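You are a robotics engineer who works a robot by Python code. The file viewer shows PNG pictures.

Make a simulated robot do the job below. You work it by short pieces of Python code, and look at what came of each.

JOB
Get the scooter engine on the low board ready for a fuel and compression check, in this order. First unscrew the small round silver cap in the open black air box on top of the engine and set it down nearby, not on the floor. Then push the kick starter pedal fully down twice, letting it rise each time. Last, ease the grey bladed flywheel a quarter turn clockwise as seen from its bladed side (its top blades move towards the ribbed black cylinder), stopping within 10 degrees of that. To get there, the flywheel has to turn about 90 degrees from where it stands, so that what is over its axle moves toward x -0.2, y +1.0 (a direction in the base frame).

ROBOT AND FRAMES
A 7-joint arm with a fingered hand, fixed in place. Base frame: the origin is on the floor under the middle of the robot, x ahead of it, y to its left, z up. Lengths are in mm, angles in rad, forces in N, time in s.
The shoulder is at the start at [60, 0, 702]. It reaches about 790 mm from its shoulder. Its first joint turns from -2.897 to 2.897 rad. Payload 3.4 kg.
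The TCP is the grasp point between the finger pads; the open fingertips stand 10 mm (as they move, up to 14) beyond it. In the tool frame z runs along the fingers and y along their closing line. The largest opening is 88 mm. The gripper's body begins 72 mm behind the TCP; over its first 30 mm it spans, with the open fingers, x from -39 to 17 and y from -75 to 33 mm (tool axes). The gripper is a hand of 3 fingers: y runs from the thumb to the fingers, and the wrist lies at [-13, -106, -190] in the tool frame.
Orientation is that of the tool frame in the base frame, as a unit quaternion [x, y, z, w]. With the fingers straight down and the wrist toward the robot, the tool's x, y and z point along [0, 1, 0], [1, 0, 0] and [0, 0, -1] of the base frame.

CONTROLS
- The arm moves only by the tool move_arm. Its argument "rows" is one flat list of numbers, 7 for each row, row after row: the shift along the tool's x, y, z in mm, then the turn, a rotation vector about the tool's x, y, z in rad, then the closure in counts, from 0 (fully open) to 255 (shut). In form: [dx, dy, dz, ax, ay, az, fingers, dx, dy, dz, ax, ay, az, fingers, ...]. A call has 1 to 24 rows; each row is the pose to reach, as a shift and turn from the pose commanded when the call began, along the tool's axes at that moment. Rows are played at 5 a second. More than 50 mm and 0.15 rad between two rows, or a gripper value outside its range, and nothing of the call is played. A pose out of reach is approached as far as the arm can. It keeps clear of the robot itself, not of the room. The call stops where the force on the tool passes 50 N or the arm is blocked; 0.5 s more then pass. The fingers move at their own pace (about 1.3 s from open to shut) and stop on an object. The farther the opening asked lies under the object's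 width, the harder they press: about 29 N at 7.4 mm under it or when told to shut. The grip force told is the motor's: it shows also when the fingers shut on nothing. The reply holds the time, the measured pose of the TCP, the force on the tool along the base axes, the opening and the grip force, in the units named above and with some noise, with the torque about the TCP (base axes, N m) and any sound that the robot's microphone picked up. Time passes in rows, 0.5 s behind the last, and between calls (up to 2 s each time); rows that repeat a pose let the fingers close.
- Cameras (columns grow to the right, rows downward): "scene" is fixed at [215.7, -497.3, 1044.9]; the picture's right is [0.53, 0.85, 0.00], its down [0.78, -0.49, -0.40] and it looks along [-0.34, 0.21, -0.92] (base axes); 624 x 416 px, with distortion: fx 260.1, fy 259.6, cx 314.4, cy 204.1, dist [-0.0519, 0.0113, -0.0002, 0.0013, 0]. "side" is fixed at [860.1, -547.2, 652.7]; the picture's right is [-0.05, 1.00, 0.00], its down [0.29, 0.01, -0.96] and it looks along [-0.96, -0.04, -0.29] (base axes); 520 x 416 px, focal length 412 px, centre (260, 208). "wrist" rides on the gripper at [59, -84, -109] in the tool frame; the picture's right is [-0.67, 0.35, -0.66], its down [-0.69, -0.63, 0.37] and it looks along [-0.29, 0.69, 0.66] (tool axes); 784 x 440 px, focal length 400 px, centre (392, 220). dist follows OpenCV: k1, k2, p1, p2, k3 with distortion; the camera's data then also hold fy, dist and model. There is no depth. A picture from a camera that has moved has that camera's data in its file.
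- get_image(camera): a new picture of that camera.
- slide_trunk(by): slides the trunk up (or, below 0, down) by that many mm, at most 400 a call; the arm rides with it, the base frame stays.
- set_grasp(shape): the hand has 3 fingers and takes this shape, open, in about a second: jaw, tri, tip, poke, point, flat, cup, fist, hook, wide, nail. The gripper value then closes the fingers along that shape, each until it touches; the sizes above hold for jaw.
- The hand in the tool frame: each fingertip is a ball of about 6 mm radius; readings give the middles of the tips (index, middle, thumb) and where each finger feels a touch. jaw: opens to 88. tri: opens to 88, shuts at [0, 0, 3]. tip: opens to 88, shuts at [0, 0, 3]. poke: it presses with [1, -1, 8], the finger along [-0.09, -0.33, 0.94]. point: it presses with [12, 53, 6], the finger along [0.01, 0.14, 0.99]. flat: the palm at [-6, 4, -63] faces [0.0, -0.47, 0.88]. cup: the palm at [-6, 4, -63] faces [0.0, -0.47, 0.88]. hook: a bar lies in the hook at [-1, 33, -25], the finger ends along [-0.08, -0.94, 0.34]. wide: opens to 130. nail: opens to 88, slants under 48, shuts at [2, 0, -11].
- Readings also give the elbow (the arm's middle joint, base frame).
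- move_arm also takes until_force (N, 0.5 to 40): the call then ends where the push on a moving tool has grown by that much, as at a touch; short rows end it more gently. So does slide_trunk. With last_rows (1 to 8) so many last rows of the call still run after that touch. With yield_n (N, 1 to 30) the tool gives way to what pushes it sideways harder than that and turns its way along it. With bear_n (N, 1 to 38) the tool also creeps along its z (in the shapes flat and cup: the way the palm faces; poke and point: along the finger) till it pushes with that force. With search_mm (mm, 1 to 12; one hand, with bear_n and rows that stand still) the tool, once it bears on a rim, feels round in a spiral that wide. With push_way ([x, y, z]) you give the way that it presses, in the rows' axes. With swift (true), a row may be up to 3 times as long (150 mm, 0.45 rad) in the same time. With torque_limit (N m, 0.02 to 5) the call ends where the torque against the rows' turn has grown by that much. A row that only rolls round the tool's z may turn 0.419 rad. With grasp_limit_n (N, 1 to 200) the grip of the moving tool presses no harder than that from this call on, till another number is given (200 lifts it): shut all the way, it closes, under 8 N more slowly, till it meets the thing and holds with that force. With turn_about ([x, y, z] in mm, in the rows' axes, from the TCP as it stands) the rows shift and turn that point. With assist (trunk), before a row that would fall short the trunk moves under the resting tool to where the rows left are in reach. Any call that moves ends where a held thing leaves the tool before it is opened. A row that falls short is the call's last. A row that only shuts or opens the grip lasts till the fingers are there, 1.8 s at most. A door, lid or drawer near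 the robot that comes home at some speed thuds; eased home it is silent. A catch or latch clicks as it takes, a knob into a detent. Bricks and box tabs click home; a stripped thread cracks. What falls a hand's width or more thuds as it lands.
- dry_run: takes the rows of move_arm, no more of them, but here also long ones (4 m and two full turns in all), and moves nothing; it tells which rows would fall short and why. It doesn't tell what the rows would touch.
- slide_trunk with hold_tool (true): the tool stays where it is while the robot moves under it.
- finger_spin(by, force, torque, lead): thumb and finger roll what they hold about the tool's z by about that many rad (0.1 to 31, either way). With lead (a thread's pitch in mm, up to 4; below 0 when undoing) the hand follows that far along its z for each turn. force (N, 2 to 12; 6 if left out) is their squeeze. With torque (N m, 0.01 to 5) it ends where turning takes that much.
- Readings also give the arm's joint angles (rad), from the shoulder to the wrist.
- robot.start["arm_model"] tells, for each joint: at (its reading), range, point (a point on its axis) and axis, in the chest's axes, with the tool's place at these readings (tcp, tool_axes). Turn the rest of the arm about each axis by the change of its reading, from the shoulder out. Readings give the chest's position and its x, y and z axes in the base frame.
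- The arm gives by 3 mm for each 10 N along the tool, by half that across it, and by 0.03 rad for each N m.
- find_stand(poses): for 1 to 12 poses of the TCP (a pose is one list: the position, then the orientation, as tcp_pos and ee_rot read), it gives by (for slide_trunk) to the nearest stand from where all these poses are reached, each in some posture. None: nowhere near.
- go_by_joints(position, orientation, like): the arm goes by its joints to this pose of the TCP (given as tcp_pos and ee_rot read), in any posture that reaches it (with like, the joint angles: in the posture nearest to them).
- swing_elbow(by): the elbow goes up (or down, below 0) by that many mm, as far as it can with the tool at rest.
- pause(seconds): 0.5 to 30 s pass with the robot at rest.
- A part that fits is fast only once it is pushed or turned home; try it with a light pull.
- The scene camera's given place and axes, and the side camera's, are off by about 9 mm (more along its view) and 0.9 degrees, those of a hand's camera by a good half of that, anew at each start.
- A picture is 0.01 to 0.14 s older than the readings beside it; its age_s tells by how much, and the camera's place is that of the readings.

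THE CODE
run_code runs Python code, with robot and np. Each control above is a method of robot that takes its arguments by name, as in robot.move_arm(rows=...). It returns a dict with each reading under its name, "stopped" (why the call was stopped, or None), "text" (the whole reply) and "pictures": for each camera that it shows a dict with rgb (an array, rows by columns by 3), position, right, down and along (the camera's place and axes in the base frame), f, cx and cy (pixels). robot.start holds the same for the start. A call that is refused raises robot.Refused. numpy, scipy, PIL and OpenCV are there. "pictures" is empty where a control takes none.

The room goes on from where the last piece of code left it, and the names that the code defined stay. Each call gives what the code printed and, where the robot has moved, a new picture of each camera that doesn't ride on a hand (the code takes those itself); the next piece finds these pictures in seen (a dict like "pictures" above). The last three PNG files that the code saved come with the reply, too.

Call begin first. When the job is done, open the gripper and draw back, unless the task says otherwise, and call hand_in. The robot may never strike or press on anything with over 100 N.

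Request:
begin()

```text
The code runs in /workdir/runs/start0.
time_s: 0.0
tcp_pos: [-153.9, -372.1, 678.3]
ee_rot: [0.707, 0.707, 0.0, 0.0]
contact_force: [-0.7, -0.2, 0.3]
torque: [-0.03, -0.02, -0.03]
finger_gap: 87.6
finger_force: 0.1
shape: jaw
fingertips: [[4.5, 49.5, 2.1], [-8.5, 49.8, 3.0], [0.4, -49.8, 1.5]]
joint angles: [2.264, 0.668, 0.007, 1.066, 0.497, 1.817, -2.236]
elbow: [-58.2, -146.9, 884.6]
trunk travel left (down, up): [-175.0, 415.0]
chest position: [-0.7, -0.2, 702.4]
chest axes: [[1.0, 0.0004, 0.0015], [-0.0004, 1.0, 0.0002], [-0.0015, -0.0002, 1.0]]
at 0 s; pictures: scene, side
```

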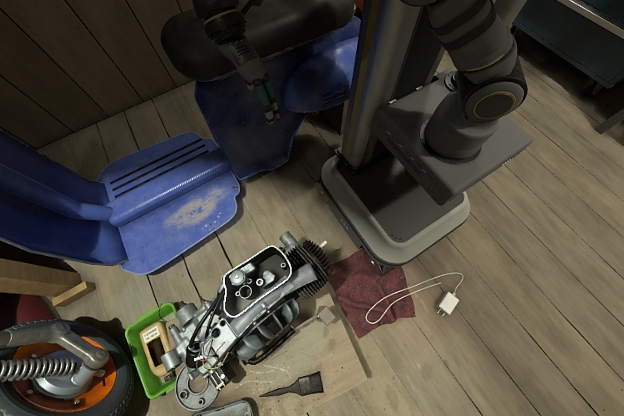

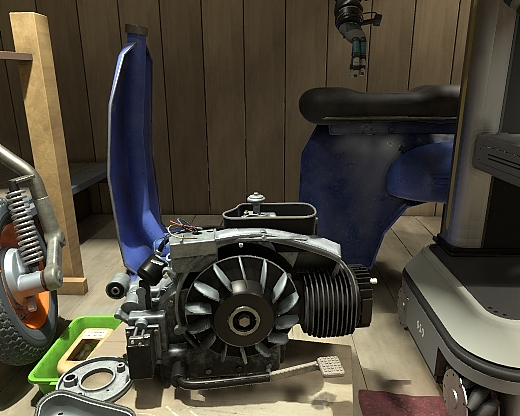

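```python
from PIL import Image
import cv2
print(robot.start.keys())
print(robot.start['arm_model'])
for k,p in robot.start['pictures'].items():
    print(k,{a:b for a,b in p.items() if a!='rgb'})
def up(p,box,s,name):
    im=Image.fromarray(p['rgb']).crop(box)
    im=im.resize((int(im.width*s),int(im.height*s)),Image.LANCZOS)
    im.save(name)
P=robot.start['pictures']
up(P['scene'],(150,210,390,416),5,'a.png')
up(P['side'],(100,170,400,416),4,'b.png')
w=robot.get_image(camera='wrist')
print(w['text'])
Image.fromarray(w['pictures']['wrist']['rgb']).save('c.png')
print({a:b for a,b in w['pictures']['wrist'].items() if a!='rgb'})
```

```text
dict_keys(['stopped', 'text', 'time_s', 'tcp_pos', 'ee_rot', 'contact_force', 'torque', 'finger_gap', 'finger_force', 'shape', 'fingertips', 'joint angles', 'elbow', 'trunk travel left (down, up)', 'chest position', 'chest axes', 'pictures', 'arm_model'])
{'at': [2.26404, 0.66864, 0.00681, 1.06657, 0.49672, 1.81776, -2.23664], 'range': [[-2.86234, 2.86234], [-1.46608, 2.05949], [-2.56563, 2.56563], [0.03491, 2.56563], [-2.86234, 2.86234], [-2.00713, 2.00713], [-3.00197, 3.00197]], 'point': [[60.8, 0.1, -153.3], [61.0, 0.1, 0.3], [30.2, -37.1, 61.6], [-58.8, -144.8, 183.6], [-124.7, -224.8, 201.2], [-256.9, -385.9, 166.9], [-214.9, -386.0, 110.9]], 'axis': [[-0.0015, -0.0002, -1.0], [0.7691, -0.6391, -0.001], [-0.395, -0.4766, 0.7854], [0.7725, -0.635, 0.0032], [-0.6262, -0.7626, -0.1625], [0.6288, -0.6171, 0.473], [0.6, -0.0018, -0.8]], 'slides': [False, False, False, False, False, False, False], 'tcp': [-151.5, -373.6, -23.2], 'tool_axes': [[0.0005, 1.0, -0.0018], [1.0, -0.0005, -0.0023], [-0.0023, -0.0018, -1.0]]}
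scene {'position': array([ 215.7, -497.3, 1044.9]), 'right': array([0.5323, 0.8465, 0.    ]), 'down': array([ 0.7762, -0.4881, -0.3992]), 'along': array([-0.3379,  0.2125, -0.9169]), 'f': 260.1, 'cx': 314.4, 'cy': 204.1, 'fy': 259.6, 'dist': array([-0.0519,  0.0113, -0.0002,  0.0013,  0.    ]), 'model': 'radial', 'age_s': 0.086}
wrist {'position': array([-237.5, -315.6,  787.4]), 'right': array([ 0.3478, -0.6681,  0.6578]), 'down': array([-0.6283, -0.6869, -0.3652]), 'along': array([ 0.6959, -0.2862, -0.6586]), 'f': 399.5, 'cx': 392.0, 'cy': 220.0, 'age_s': 0.105}
side {'position': array([ 860.1, -547.2,  652.7]), 'right': array([-0.0458,  0.9989,  0.    ]), 'down': array([ 0.2901,  0.0133, -0.9569]), 'along': array([-0.9559, -0.0438, -0.2904]), 'f': 412.2, 'cx': 260.0, 'cy': 208.0, 'age_s': 0.104}
taken
{'position': array([-237.5, -315.6,  787.4]), 'right': array([ 0.3478, -0.6681,  0.6578]), 'down': array([-0.6283, -0.6869, -0.3652]), 'along': array([ 0.6959, -0.2862, -0.6586]), 'f': 399.5, 'cx': 392.0, 'cy': 220.0, 'age_s': 0.105}
at 0 s; pictures: a.png, b.png, c.png
```

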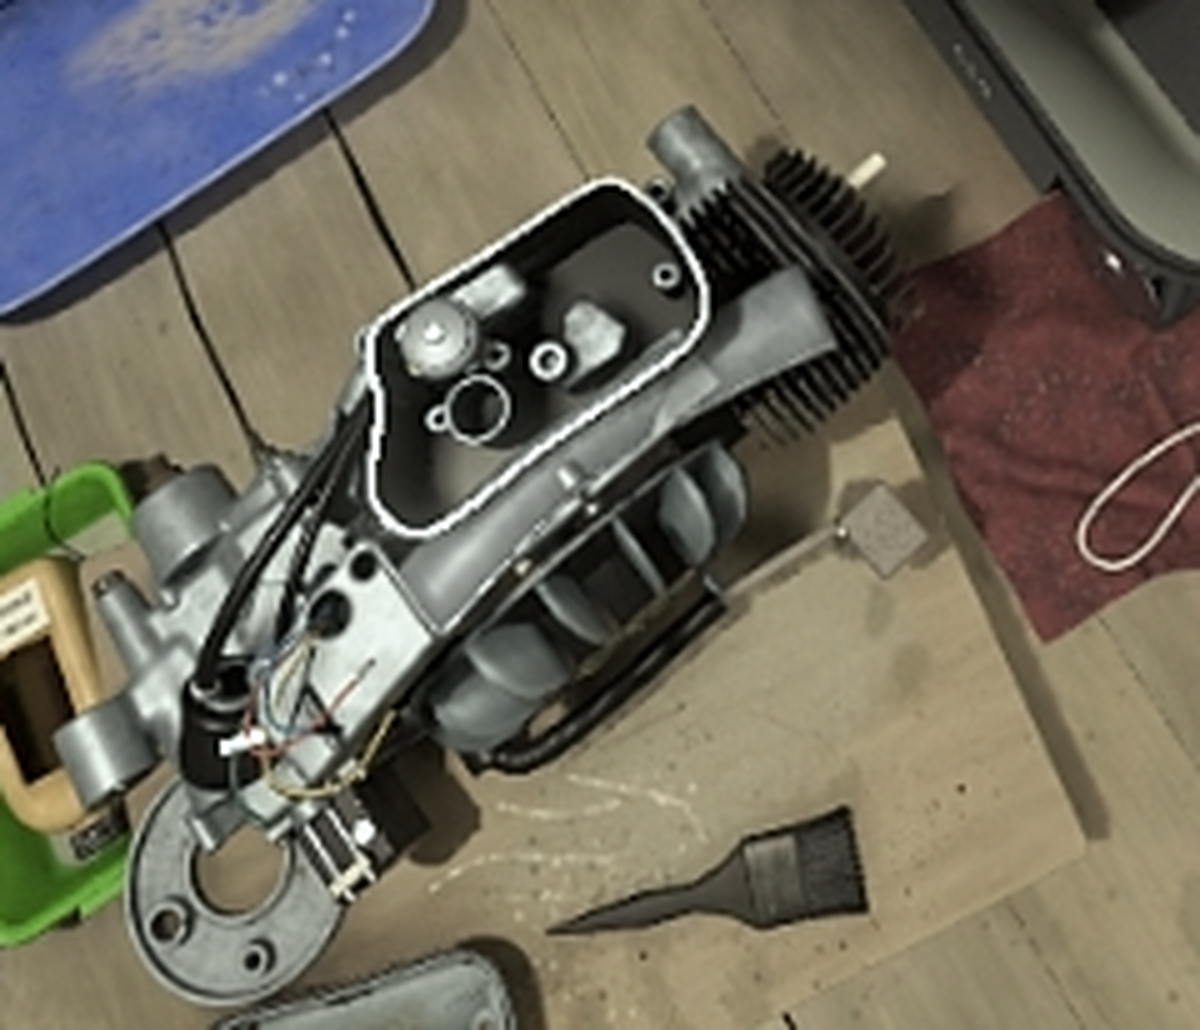

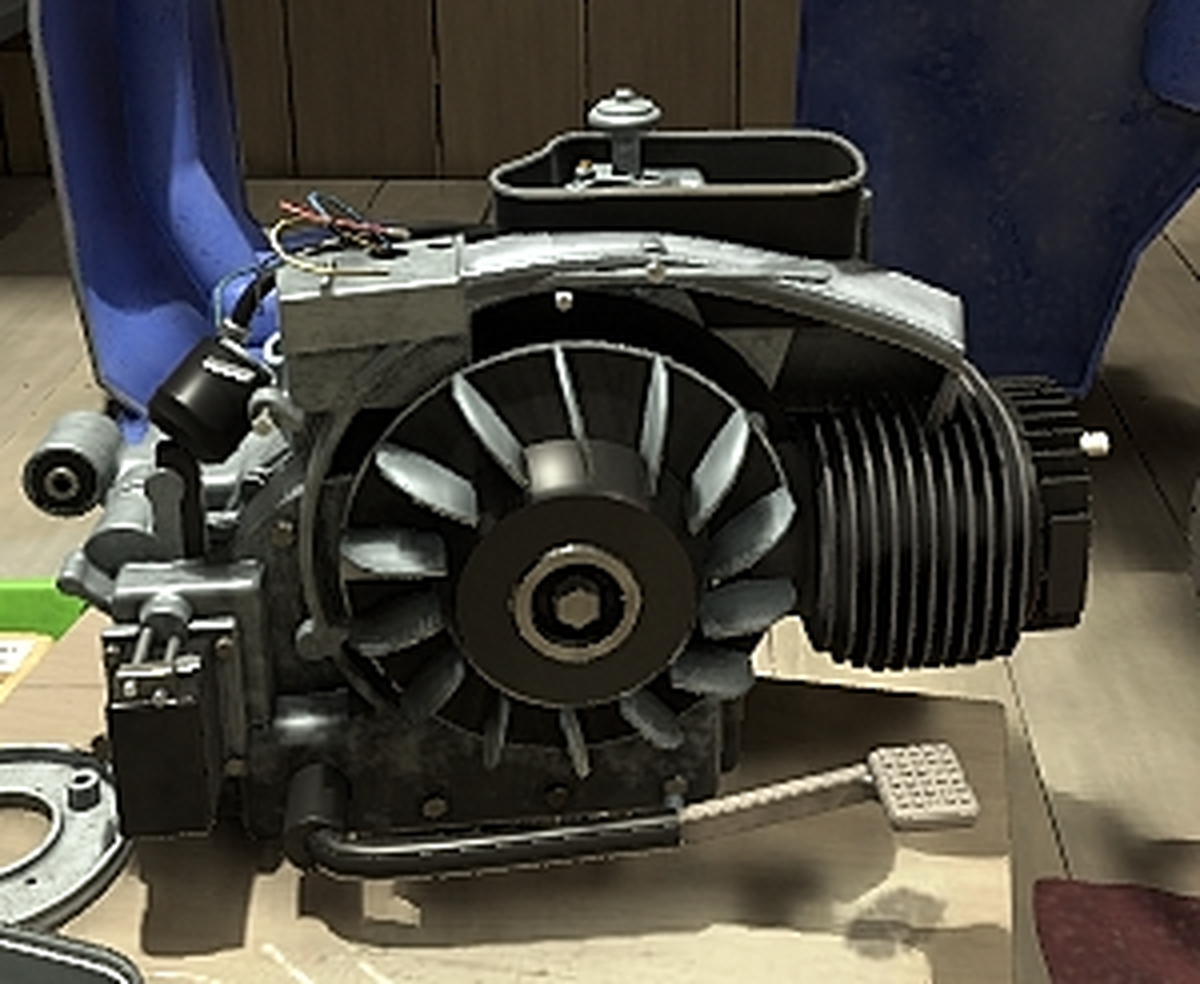

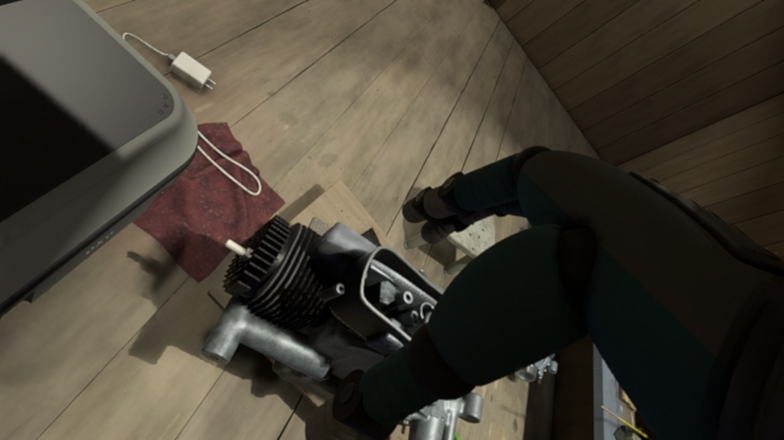

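```python
from scipy.spatial.transform import Rotation as Rot
np.set_printoptions(precision=2,suppress=True,linewidth=150)
def ray(p,u,v):
    fy=p.get('fy',p['f'])
    if 'dist' in p:
        K=np.array([[p['f'],0,p['cx']],[0,fy,p['cy']],[0,0,1.]])
        x,y=cv2.undistortPoints(np.array([[[u,v]]],float),K,np.array(p['dist'],float))[0,0]
    else:
        x,y=(u-p['cx'])/p['f'],(v-p['cy'])/fy
    d=np.array(p['along'])+x*np.array(p['right'])+y*np.array(p['down'])
    return np.array(p['position'],float),d/np.linalg.norm(d)
def proj(p,X):
    X=np.array(X,float)-p['position']
    c=np.array([X@p['right'],X@p['down'],X@p['along']])
    fy=p.get('fy',p['f'])
    K=np.array([[p['f'],0,p['cx']],[0,fy,p['cy']],[0,0,1.]])
    return cv2.projectPoints(c[None],np.zeros(3),np.zeros(3),K,np.array(p.get('dist',np.zeros(5)),float))[0][0,0]
def tri(*obs):
    A=np.zeros((3,3));b=np.zeros(3);rs=[]
    for p,u,v in obs:
        o,d=ray(p,u,v);M=np.eye(3)-np.outer(d,d);A+=M;b+=M@o;rs.append((o,M))
    X=np.linalg.solve(A,b)
    return X,[round(float(np.linalg.norm(M@(X-o))),1) for o,M in rs]
def onz(p,u,v,z):
    o,d=ray(p,u,v);return o+d*(z-o[2])/d[2]
S=lambda x,y:(P['scene'],150+x/5-.5,210+y/5-.5)
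D=lambda x,y:(P['side'],100+x/4-.5,170+y/4-.5)
print('cap top',tri(S(433,332),D(624,93)))
print('pedal',tri(S(884,528),D(922,780)))
print('lever joint',tri(S(722,592),D(680,825)))
print('spark',tri(S(880,160),D(1105,442)))
print('board corner',tri(S(895,365),D(1003,705)))
print('bolt shroud',tri(S(592,510),D(656,270)))
print('bolt shroud2',tri(S(523,568),D(563,299)))
print('airbox',tri(S(425,533),D(500,190)))
print('lever elbow',tri(S(515,765),D(340,865)))
print('hub top',tri(S(620,650),D(575,497)))
print(onz(*S(1085,850),30),onz(*S(1085,850),60))
```

```text
cap top (array([  49.28, -598.68,  439.57]), [5.2, 5.2])
pedal (array([ 233.84, -458.02,  173.42]), [6.8, 6.8])
lever joint (array([ 211.25, -565.76,  127.7 ]), [6.7, 6.7])
spark (array([  50.9 , -344.21,  249.06]), [7.5, 7.5])
board corner (array([ 152.95, -402.03,  156.16]), [0.8, 0.8])
bolt shroud (array([ 148.85, -579.59,  381.72]), [6.3, 6.3])
bolt shroud2 (array([ 152.9 , -622.21,  368.44]), [6.2, 6.2])
airbox (array([ 120.17, -650.2 ,  409.47]), [1.7, 1.7])
lever elbow (array([ 228.44, -725.98,  114.64]), [9.2, 9.2])
hub top (array([ 207.81, -612.22,  296.31]), [5.5, 5.5])
[ 477.85 -456.69   30.  ] [ 470.1  -457.89   60.  ]
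at 0 s; pictures: none, as the robot has not moved
```

```python
last=robot.start
GRIP=0
def st(r,show=True):
    global last
    last=r
    if show:
        print('t',r['time_s'],'pos',r['tcp_pos'],'rot',r['ee_rot'],'F',r['contact_force'],'T',r['torque'],'gap',r['finger_gap'],r['finger_force'],'stopped',r['stopped'])
    return r
def pose():
    return np.array(last['tcp_pos'],float),Rot.from_quat(last['ee_rot'])
def Rax(y,z):
    z=np.array(z,float);z/=np.linalg.norm(z);y=np.array(y,float);y-=z*(y@z);y/=np.linalg.norm(y)
    return Rot.from_matrix(np.column_stack([np.cross(y,z),y,z]))
def Ryaw(deg):
    a=np.radians(deg);return Rax([np.cos(a),np.sin(a),0],[0,0,-1])
def mkrows(p1,R1=None,g=None,step=30,astep=0.1,p0=None,R0=None):
    if p0 is None:p0,R0=pose()
    if R1 is None:R1=R0
    if g is None:g=GRIP
    d=R0.inv().apply(np.array(p1,float)-p0);rv=(R0.inv()*R1).as_rotvec()
    n=int(max(1,np.ceil(np.linalg.norm(d)/step),np.ceil(np.linalg.norm(rv)/astep)))
    return [list(d*i/n)+list(rv*i/n)+[g] for i in range(1,n+1)]
def flat(rows):return [float(x) for r in rows for x in r]
def goto(p1,R1=None,g=None,step=30,astep=0.1,show=True,**kw):
    global GRIP
    if g is not None:GRIP=g
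    if R1 is None:R1=pose()[1]
    for k in range(8):
        rows=mkrows(p1,R1,GRIP,step,astep)
        r=st(robot.move_arm(rows=flat(rows[:24]),**kw),show)
        if len(rows)<=24 or r['stopped']:break
    return r
def dry(p1,R1=None):
    r=robot.dry_run(rows=flat(mkrows(p1,R1,GRIP,50,0.15)[:24]));print(r['text']);return r
def wpic(name=None,s=1.5):
    p=robot.get_image(camera='wrist')['pictures']['wrist']
    if name:up(p,(0,0,784,440),s,name)
    return p
dry([50,-590,560],Ryaw(-90))
print(robot.find_stand(poses=[[50,-599,440]+list(Ryaw(-90).as_quat()),[50,-599,560]+list(Ryaw(-90).as_quat()),[234,-458,80]+list(Ryaw(-70).as_quat())])['text'])
```

```text
every row is in reach
fingertips at the last pose, as now bent (base frame): [[56.0, -641.0, 558.0], [42.0, -642.0, 557.0], [51.0, -542.0, 559.0]]
by: -100.0
at 0 s; pictures: scene, side
```

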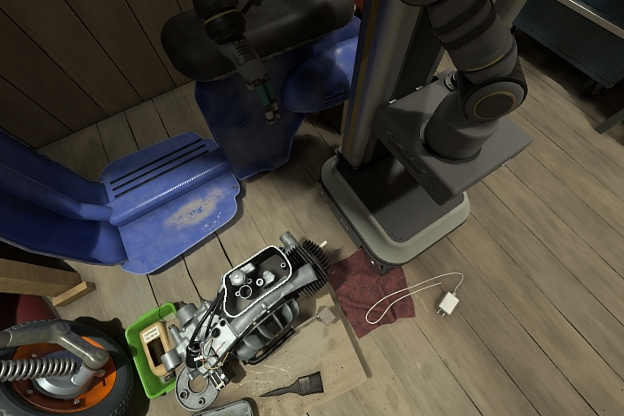

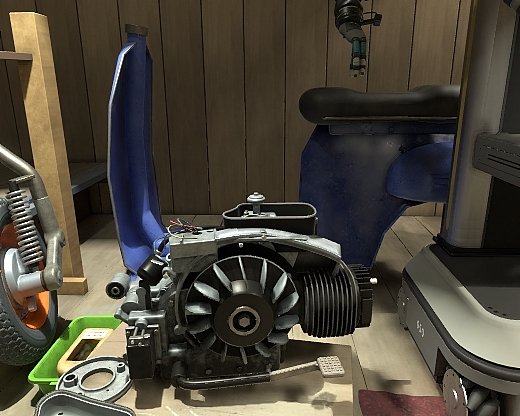

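```python
goto([50,-560,660],Ryaw(-90))
W1=wpic('a.png')
r=goto([50,-590,540],Ryaw(-90))
print(r['text'])
W2=wpic('b.png')
print(proj(W1,[49,-599,440])*1.5,proj(W2,[49,-599,440])*1.5)
```

```text
t 4.7 pos [50.8, -562.0, 661.3] rot [1.0, 0.0, 0.0, 0.0] F [-0.1, 0.4, 0.1] T [0.0, 0.01, 0.01] gap 87.7 0.2 stopped None
t 6.1 pos [51.7, -590.3, 539.0] rot [1.0, 0.0, 0.0, -0.001] F [0.3, -0.6, 0.2] T [0.02, 0.03, -0.01] gap 87.7 0.0 stopped None
time_s: 6.1
tcp_pos: [51.7, -590.3, 539.0]
ee_rot: [1.0, 0.0, 0.0, -0.001]
contact_force: [0.3, -0.6, 0.2]
torque: [0.02, 0.03, -0.01]
finger_gap: 87.7
finger_force: 0.0
shape: jaw
fingertips: [[4.5, 49.5, 2.1], [-8.5, 49.8, 3.0], [0.4, -49.8, 1.5]]
joint angles: [1.468, 0.773, -0.215, 1.372, 0.412, 0.384, -0.337]
elbow: [75.5, -205.7, 863.7]
joints allow a turn about the tool's z of: [1.396, -1.047]
trunk travel left (down, up): [-175.0, 415.0]
chest position: [-0.3, -0.4, 702.5]
chest axes: [[1.0, 0.0, 0.0009], [0.0, 1.0, 0.0005], [-0.0009, -0.0005, 1.0]]
[338.1  491.16] [414.12 492.76]
at 6 s; pictures: scene, side, a.png, b.png
```

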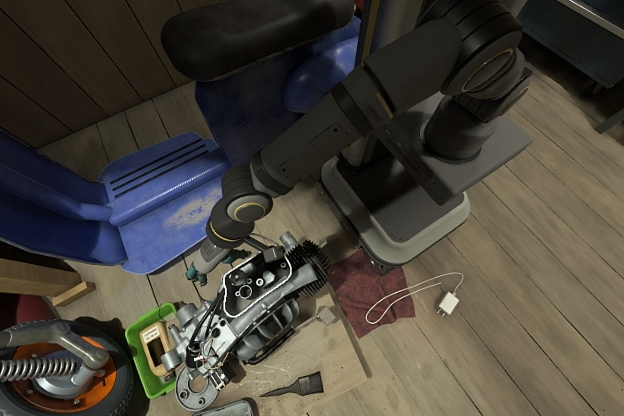

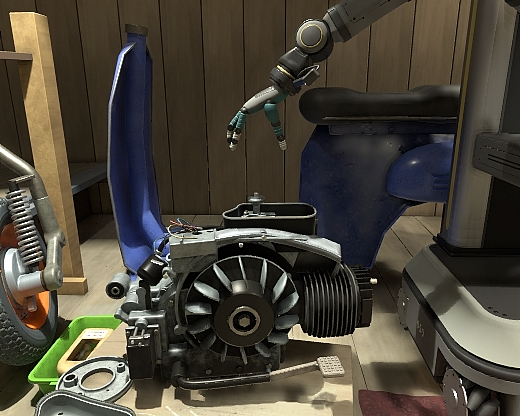

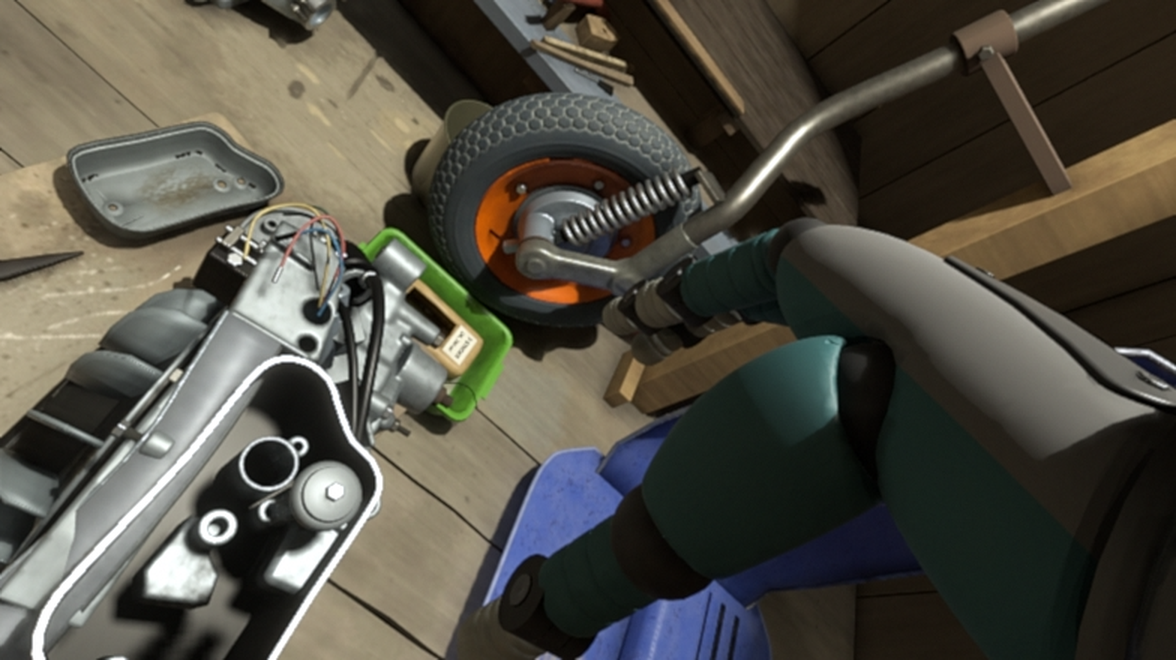

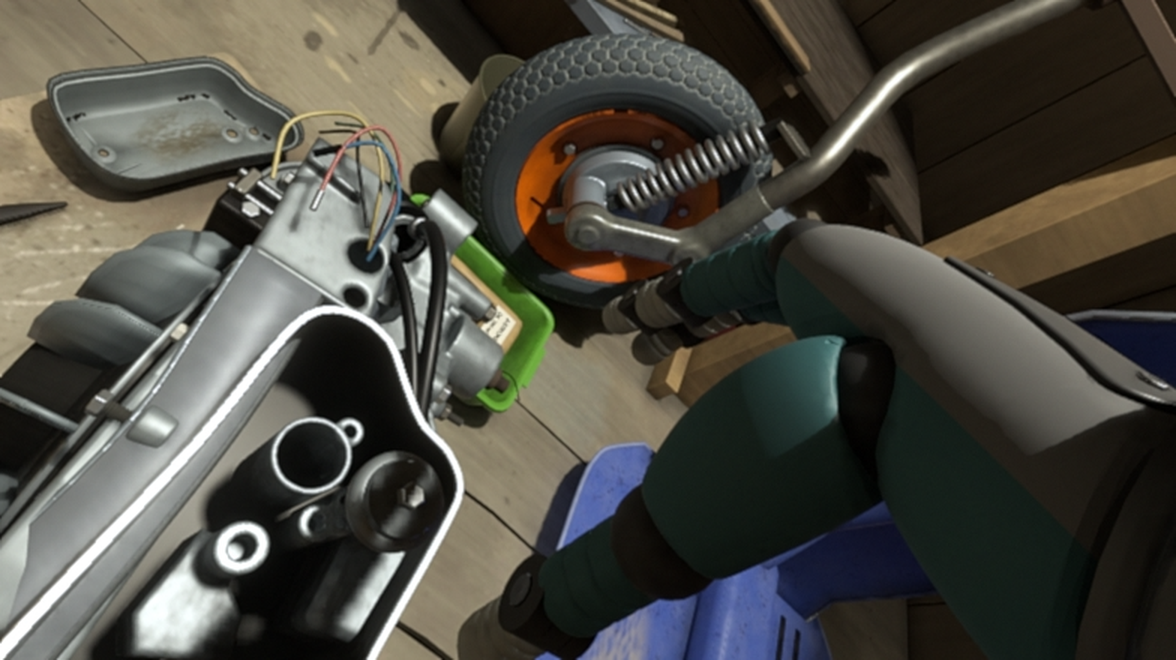

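```python
WS=[W1,W2];WP=[]
def toolpose_from_last():return pose()
views=[([50,-595,485],-90),([70,-570,490],-125),([30,-600,490],-50)]
for i,(p,a) in enumerate(views):
    goto(p,Ryaw(a))
    st(robot.pause(seconds=0.5),False)
    w=wpic('abc'[i]+'.png');w['tp']=pose();WS.append(w)
    print(proj(w,[49,-599,440])*1.5)
```

```text
t 7.1 pos [49.1, -592.8, 484.3] rot [1.0, 0.0, 0.0, 0.0] F [-0.2, -0.5, -0.3] T [0.03, -0.02, 0.01] gap 87.7 0.0 stopped None
[490.5 467. ]
t 9.5 pos [69.3, -572.8, 491.0] rot [0.953, -0.302, -0.002, 0.002] F [1.0, 0.4, -0.7] T [-0.04, 0.01, -0.04] gap 87.7 0.1 stopped None
[514.94 408.83]
t 13.3 pos [28.6, -599.5, 489.3] rot [0.939, 0.343, 0.0, 0.0] F [-0.4, 0.0, 0.1] T [0.03, 0.0, -0.02] gap 87.7 0.1 stopped None
[454.12 418.71]
at 14 s; pictures: scene, side, a.png, b.png, c.png
```

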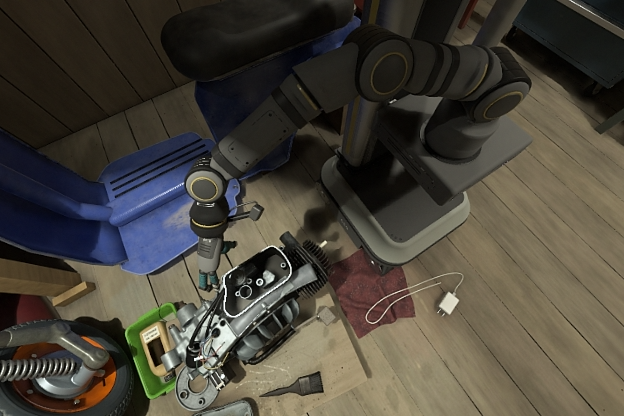

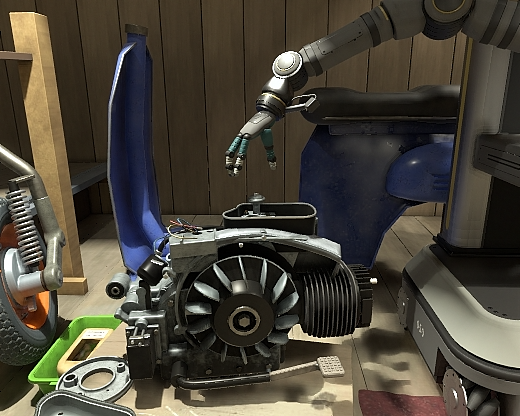

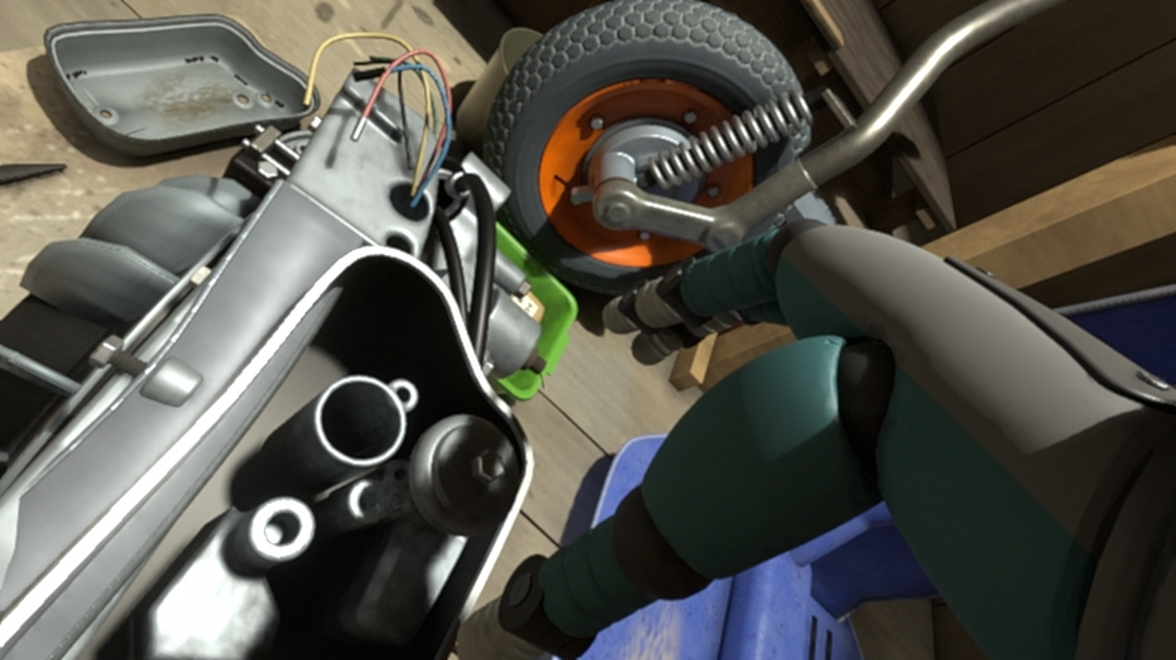

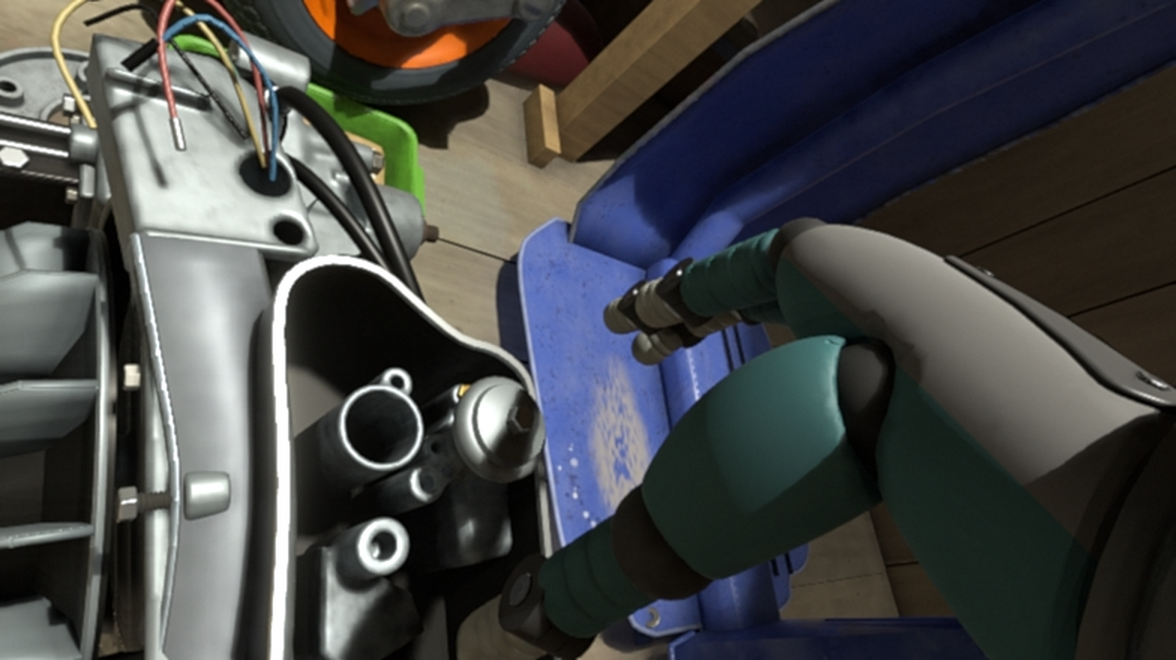

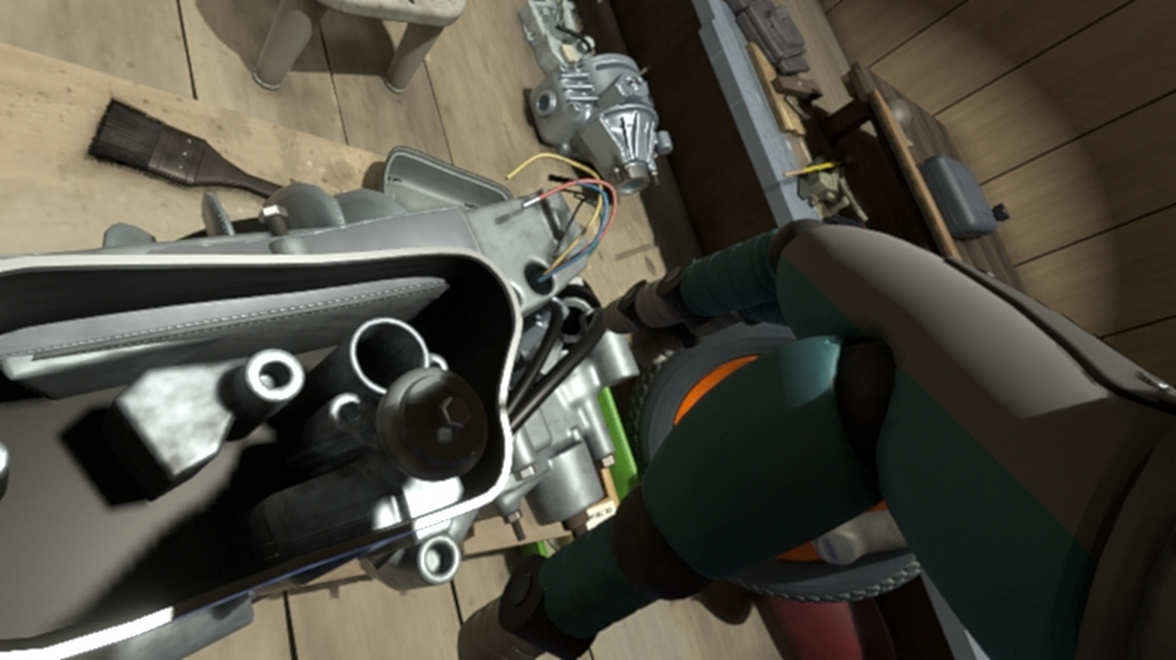

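```python
from scipy.optimize import least_squares
obs={
'hex':{0:(336,491),1:(413,495),2:(490,465),3:(523,415),4:(456,411)},
'post':{0:(217,526),1:(241,547),2:(282,528),3:(383,545),4:(274,375)},
'throat':{0:(269,463),1:(311,455),2:(361,420),3:(381,427),4:(390,355)},
'ring':{0:(299,445),1:(350,431),2:(402,395),3:(396,381)},
'wire':{0:(276,281),1:(314,209),2:(356,138),3:(181,149),4:(524,205)},
'pan':{0:(114,209),1:(104,153),2:(106,113)},
'brush':{0:(83,254),1:(67,205),2:(65,167)},
'wb1':{0:(521,188),1:(570,149),2:(597,122)},
'wb2':{0:(599,185),1:(657,143),2:(690,117)},
}
def corr(p,c):
    # c: 3 shift (cam axes), 3 rot (cam axes)
    M=np.column_stack([p['right'],p['down'],p['along']])
    M2=M@Rot.from_rotvec(c[3:6]).as_matrix()
    q=dict(p);q['position']=np.array(p['position'])+M@c[:3];q['right'],q['down'],q['along']=M2.T
    return q
names=list(obs)
X0=np.array([tri(*[(WS[i],u/1.5-.5,v/1.5-.5) for i,(u,v) in obs[n].items()])[0] for n in names])
for n in names:print(n,tri(*[(WS[i],u/1.5-.5,v/1.5-.5) for i,(u,v) in obs[n].items()]))
tp,tR=WS[2]['tp']
tips=[([4.5,49.5,2.1],(620,316)),([-8.5,49.8,3.0],(648,349))]
for t,uv in tips+[([0.4,-49.8,1.5],0)]:print(proj(WS[2],tp+tR.apply(t))*1.5,uv)
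def res(x):
    c=x[:6];X=x[6:].reshape(-1,3);r=[]
    C=[corr(w,c) for w in WS]
    for k,n in enumerate(names):
        for i,(u,v) in obs[n].items():
            r+=list((proj(C[i],X[k])-np.array([u/1.5-.5,v/1.5-.5]))/1.2)
    for t,uv in tips:
        r+=list((proj(C[2],tp+tR.apply(t))-(np.array(uv)/1.5-.5))/2.5)
    r+=list(c[:3]/3)+list(c[3:]/0.006)
    return np.array(r)
s=least_squares(res,np.r_[np.zeros(6),X0.ravel()],x_scale=np.r_[1,1,1,.003,.003,.003,np.ones(X0.size)])
CW=s.x[:6];print(CW[:3],np.degrees(CW[3:]),np.sqrt(np.mean(s.fun**2)))
for k,n in enumerate(names):print(n,s.x[6:].reshape(-1,3)[k])
up(WS[3],(270,220,400,350),7,'a.png')
up(WS[2],(240,250,370,380),7,'b.png')
up(seen['side'],(215,120,305,230),9,'c.png')
```

```text
hex (array([  51.06, -595.9 ,  445.88]), [0.6, 0.3, 0.9, 0.9, 0.8])
post (array([  80.02, -561.27,  405.75]), [1.3, 0.2, 1.0, 1.4, 1.3])
throat (array([  82.76, -599.64,  407.75]), [1.1, 0.3, 0.8, 1.5, 1.1])
ring (array([  77.84, -616.32,  408.49]), [1.3, 0.5, 0.5, 1.0])
wire (array([ 153.89, -686.56,  407.47]), [1.8, 0.2, 0.7, 2.3, 0.3])
pan (array([ 338.18, -802.17,  113.3 ]), [0.4, 0.7, 0.4])
brush (array([ 319.26, -752.16,  104.61]), [0.7, 1.0, 0.5])
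wb1 (array([   70.2 , -1148.66,   229.13]), [0.7, 2.0, 1.3])
wb2 (array([    2.19, -1188.33,   302.55]), [1.2, 0.2, 1.3])
[621.96 314.35] (620, 316)
[647.81 344.12] (648, 349)
[474.02 652.21] 0
[-0.53 -0.9  -4.16] [ 0.06  0.07 -0.33] 0.7457669135057298
hex [  51.54 -595.62  445.07]
post [  80.66 -560.15  404.01]
throat [  83.75 -599.1   406.4 ]
ring [  78.84 -616.11  407.06]
wire [ 156.11 -685.29  408.02]
pan [ 337.48 -796.38  119.07]
brush [ 318.26 -746.66  110.99]
wb1 [   73.17 -1146.34   231.87]
wb2 [    5.79 -1186.15   305.7 ]
at 14 s; pictures: a.png, b.png, c.png
```

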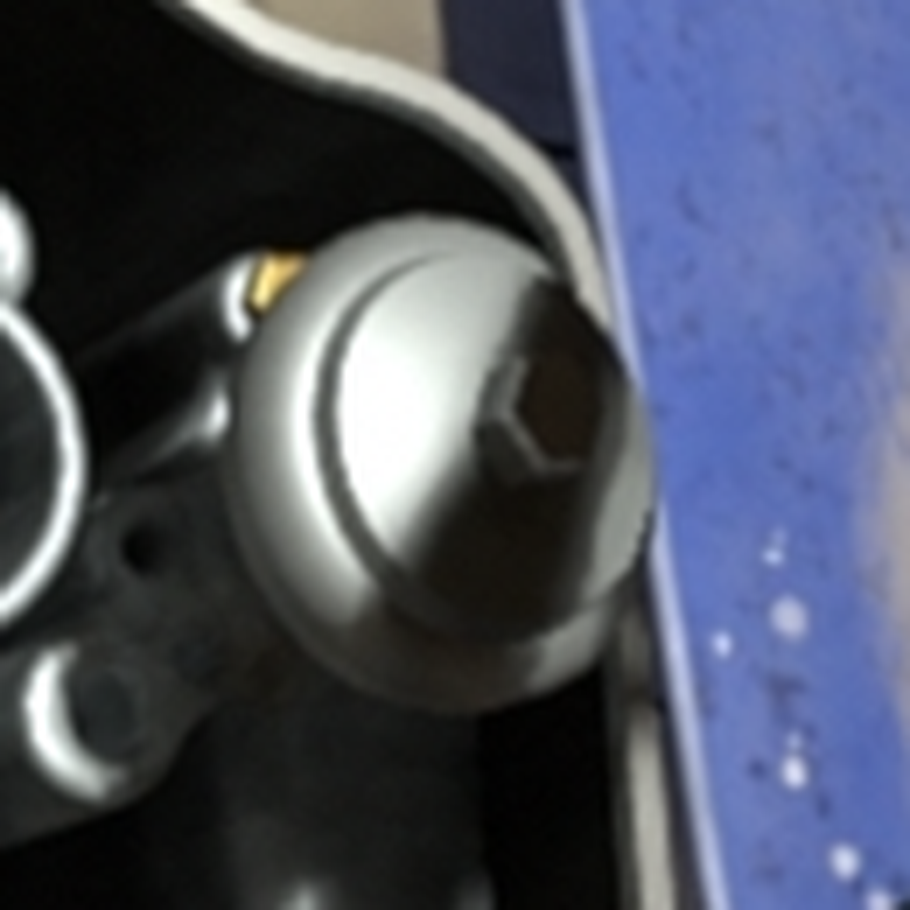

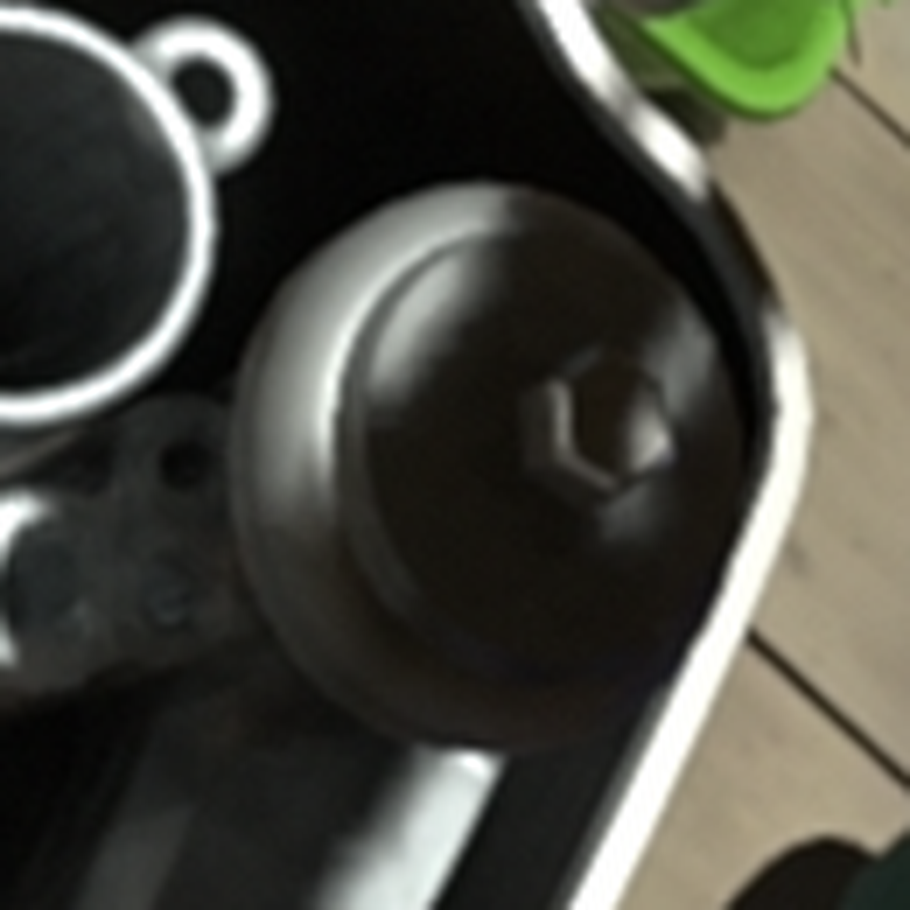

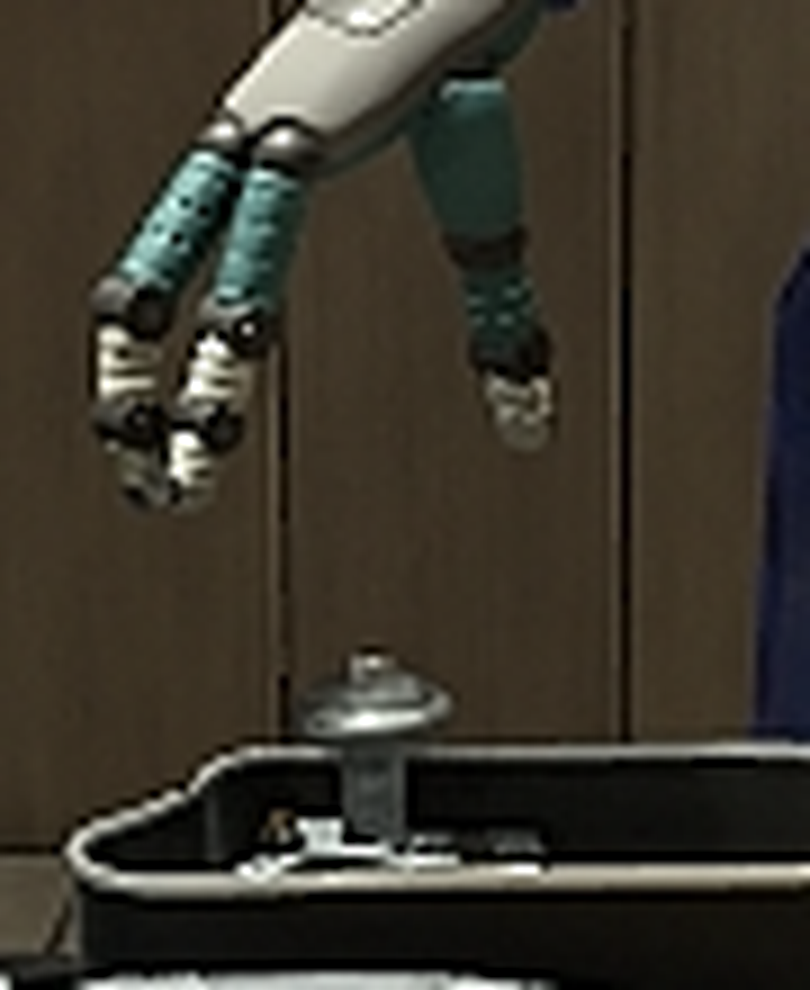

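```python
from PIL import ImageDraw
def overlay(p,box,s,name,curves=(),pts=()):
    im=Image.fromarray(p['rgb']).crop(box);im=im.resize((int(im.width*s),int(im.height*s)),Image.LANCZOS)
    d=ImageDraw.Draw(im)
    f=lambda X:tuple((proj(p,X)+.5-np.array(box[:2]))*s)
    for c,col in curves:d.line([f(X) for X in c],fill=col,width=1)
    for X,col in pts:
        u,v=f(X);d.ellipse([u-3,v-3,u+3,v+3],outline=col,width=2)
    if name:im.save(name)
    return im
def circ(c,r,n=(0,0,1)):
    n=np.array(n,float);n/=np.linalg.norm(n);a=np.cross(n,[0,1,0.]);a/=np.linalg.norm(a);b=np.cross(n,a)
    return [np.array(c)+r*(np.cos(t)*a+np.sin(t)*b) for t in np.linspace(0,2*np.pi,60)]
cv=[(circ([51.5,-595.6,429],17.5),'red'),(circ([51.5,-595.6,432],17.5),'lime'),(circ([51.5,-595.6,437],13.5),'cyan')]
ims=[overlay(corr(WS[3],CW),(290,235,380,335),6,None,cv),overlay(corr(WS[2],CW),(260,265,360,365),6,None,cv),overlay(corr(WS[4],CW),(240,230,340,330),6,None,cv)]
def hcat(ims,name):
    W=sum(i.width for i in ims);H=max(i.height for i in ims);o=Image.new('RGB',(W,H));x=0
    for i in ims:o.paste(i,(x,0));x+=i.width
    o.save(name)
hcat(ims,'a.png')
```

```text
at 14 s; pictures: a.png
```

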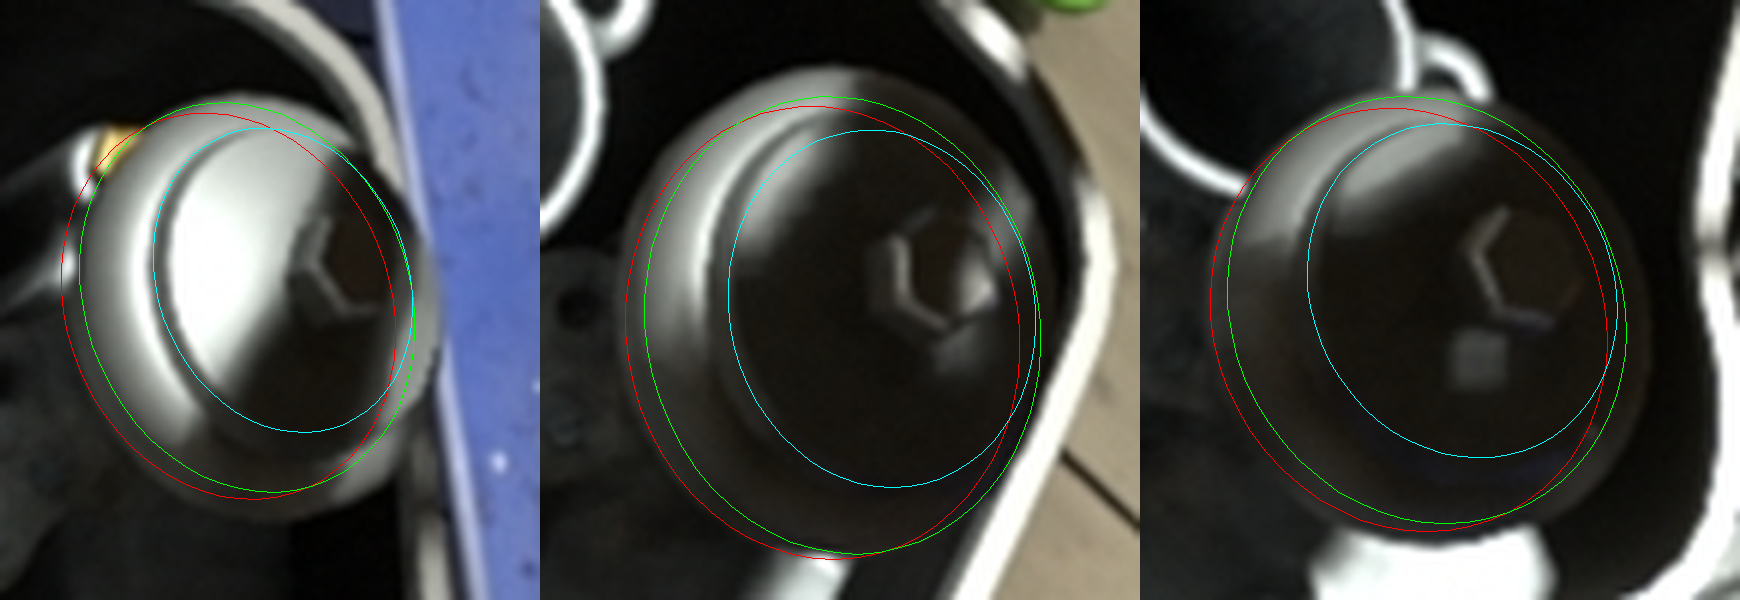

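```python
CAP=np.array([51.5,-595.6,432.])
goto([51.5,-595.6,490],Ryaw(-110))
r=st(robot.set_grasp(shape='tri'));print(r['fingertips'])
r=goto([51.5,-595.6,480],Ryaw(-110),g=100);r=st(robot.pause(seconds=0.5));print(r['text'])
w=wpic('a.png')
```

```text
t 16.5 pos [52.7, -597.4, 490.3] rot [0.984, -0.175, 0.001, -0.002] F [0.9, 0.0, -0.5] T [-0.02, -0.03, -0.01] gap 87.7 0.1 stopped None
t 17.4 pos [52.6, -597.2, 490.1] rot [0.985, -0.174, 0.0, -0.002] F [-0.7, -1.1, 0.2] T [0.0, -0.02, -0.04] gap 86.4 0.1 stopped None
[[7.4, 49.2, 1.8], [-6.6, 50.7, 3.3], [0.4, -49.8, 1.5]]
t 18.2 pos [51.6, -593.4, 480.3] rot [0.985, -0.174, 0.0, 0.002] F [-0.7, -0.2, 0.3] T [-0.02, 0.02, 0.0] gap 58.6 0.1 stopped None
t 18.7 pos [51.7, -593.4, 480.3] rot [0.985, -0.174, -0.001, 0.001] F [0.6, -0.1, -0.1] T [0.0, -0.02, 0.0] gap 53.1 0.1 stopped None
time_s: 18.7
tcp_pos: [51.7, -593.4, 480.3]
ee_rot: [0.985, -0.174, -0.001, 0.001]
contact_force: [0.6, -0.1, -0.1]
mean force: [-0.04, 0.43, -0.05]
torque: [0.0, -0.02, 0.0]
finger_gap: 53.1
finger_force: 0.1
shape: tri
fingertips: [[6.9, 31.9, 3.1], [-7.6, 32.3, 2.9], [0.1, -32.3, 2.9]]
joint angles: [1.171, 0.984, -0.56, 1.347, 0.422, 0.323, 0.192]
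elbow: [133.3, -222.3, 821.1]
trunk travel left (down, up): [-175.0, 415.0]
chest position: [0.8, -0.0, 701.5]
chest axes: [[1.0, 0.0, 0.0008], [0.0, 1.0, 0.0005], [-0.0008, -0.0005, 1.0]]
at 19 s; pictures: scene, side, a.png
```

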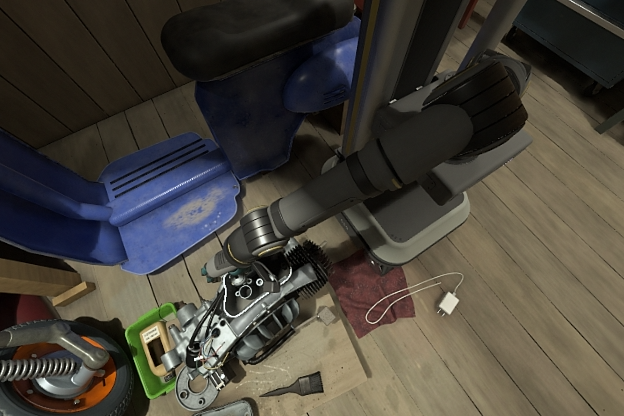

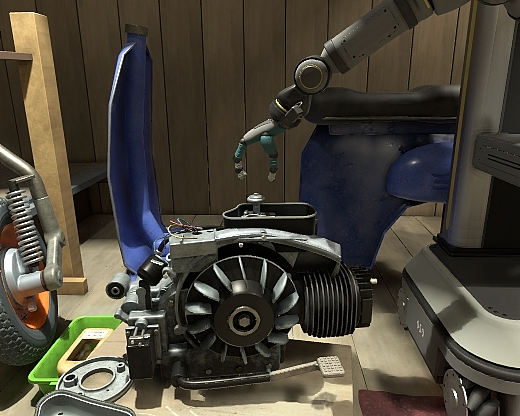

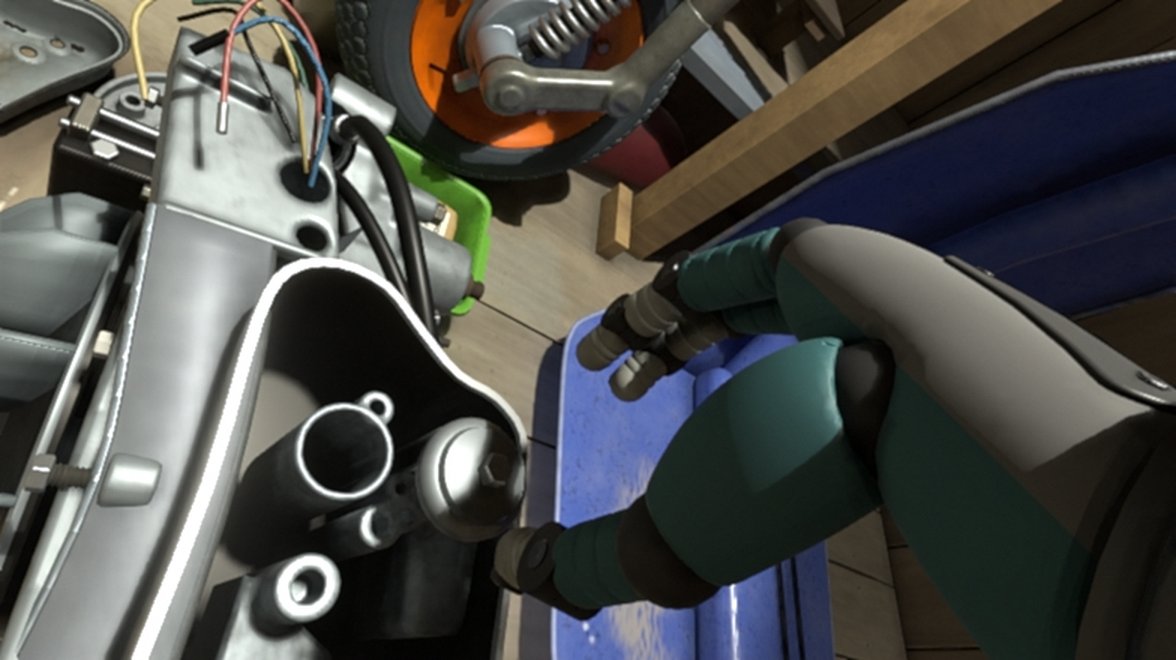

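```python
CMD=[np.array([51.6,-594.5,480.2]),Ryaw(-110)]
def play(rows,show=True,blend=0.25,**kw):
    global CMD
    r=st(robot.move_arm(rows=flat(rows),**kw),show)
    p,R=pose()
    if r['stopped'] or any(k in kw for k in('yield_n','bear_n','turn_about')):
        CMD=[p,R]
    else:
        l=rows[-1];c=CMD[0]+CMD[1].apply(l[:3]);Rc=CMD[1]*Rot.from_rotvec(l[3:6])
        if np.linalg.norm(c-p)>15:
            print('OFF',c-p);CMD=[p,R]
        elif np.linalg.norm(r['contact_force'])<3:
            CMD=[c+blend*(p-c),Rc*Rot.from_rotvec(blend*(Rc.inv()*R).as_rotvec())]
        else:CMD=[c,Rc]
    return r
def goto(p1,R1=None,g=None,step=30,astep=0.1,show=True,hold=0,**kw):
    global GRIP
    if g is not None:GRIP=g
    if R1 is None:R1=CMD[1]
    if p1 is None:p1=CMD[0]
    for k in range(8):
        rows=mkrows(p1,R1,GRIP,step,astep,CMD[0],CMD[1]);rows+=[rows[-1]]*hold
        r=play(rows[:24],show,**kw)
        if len(rows)<=24 or r['stopped']:break
    return r
def sync():
    global CMD
    CMD=list(pose())
def cam(name=None,s=1.5):
    w=corr(wpic(name,s),CW);w['tp']=pose();return w
def fix(c):return robot.get_image(camera=c)['pictures'][c]
r=goto([51.5,-595.6,436],Ryaw(-110),step=8,until_force=4)
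print(r['text'])
w=cam('a.png')
up(fix('side'),(215,140,305,230),9,'b.png')
print(proj(w,[51.5,-595.6,445])*1.5)
```

```text
t 21.0 pos [50.8, -594.9, 435.7] rot [0.985, -0.174, -0.001, 0.001] F [-0.7, -0.3, -0.2] T [0.0, 0.0, -0.02] gap 54.2 0.0 stopped None
time_s: 21.0
tcp_pos: [50.8, -594.9, 435.7]
ee_rot: [0.985, -0.174, -0.001, 0.001]
contact_force: [-0.7, -0.3, -0.2]
torque: [0.0, 0.0, -0.02]
finger_gap: 54.2
finger_force: 0.0
shape: tri
fingertips: [[6.3, 33.7, 2.8], [-7.1, 32.7, 2.6], [-0.6, -33.6, 2.9]]
joint angles: [1.203, 1.093, -0.52, 1.302, 0.442, 0.255, 0.199]
elbow: [132.1, -237.2, 796.7]
joints allow a turn about the tool's z of: [0.873, -1.396]
trunk travel left (down, up): [-175.0, 415.0]
chest position: [0.8, -0.1, 701.5]
chest axes: [[1.0, 0.0, 0.0008], [0.0, 1.0, 0.0005], [-0.0008, -0.0005, 1.0]]
[595.35 431.47]
at 21 s; pictures: scene, side, a.png, b.png
```

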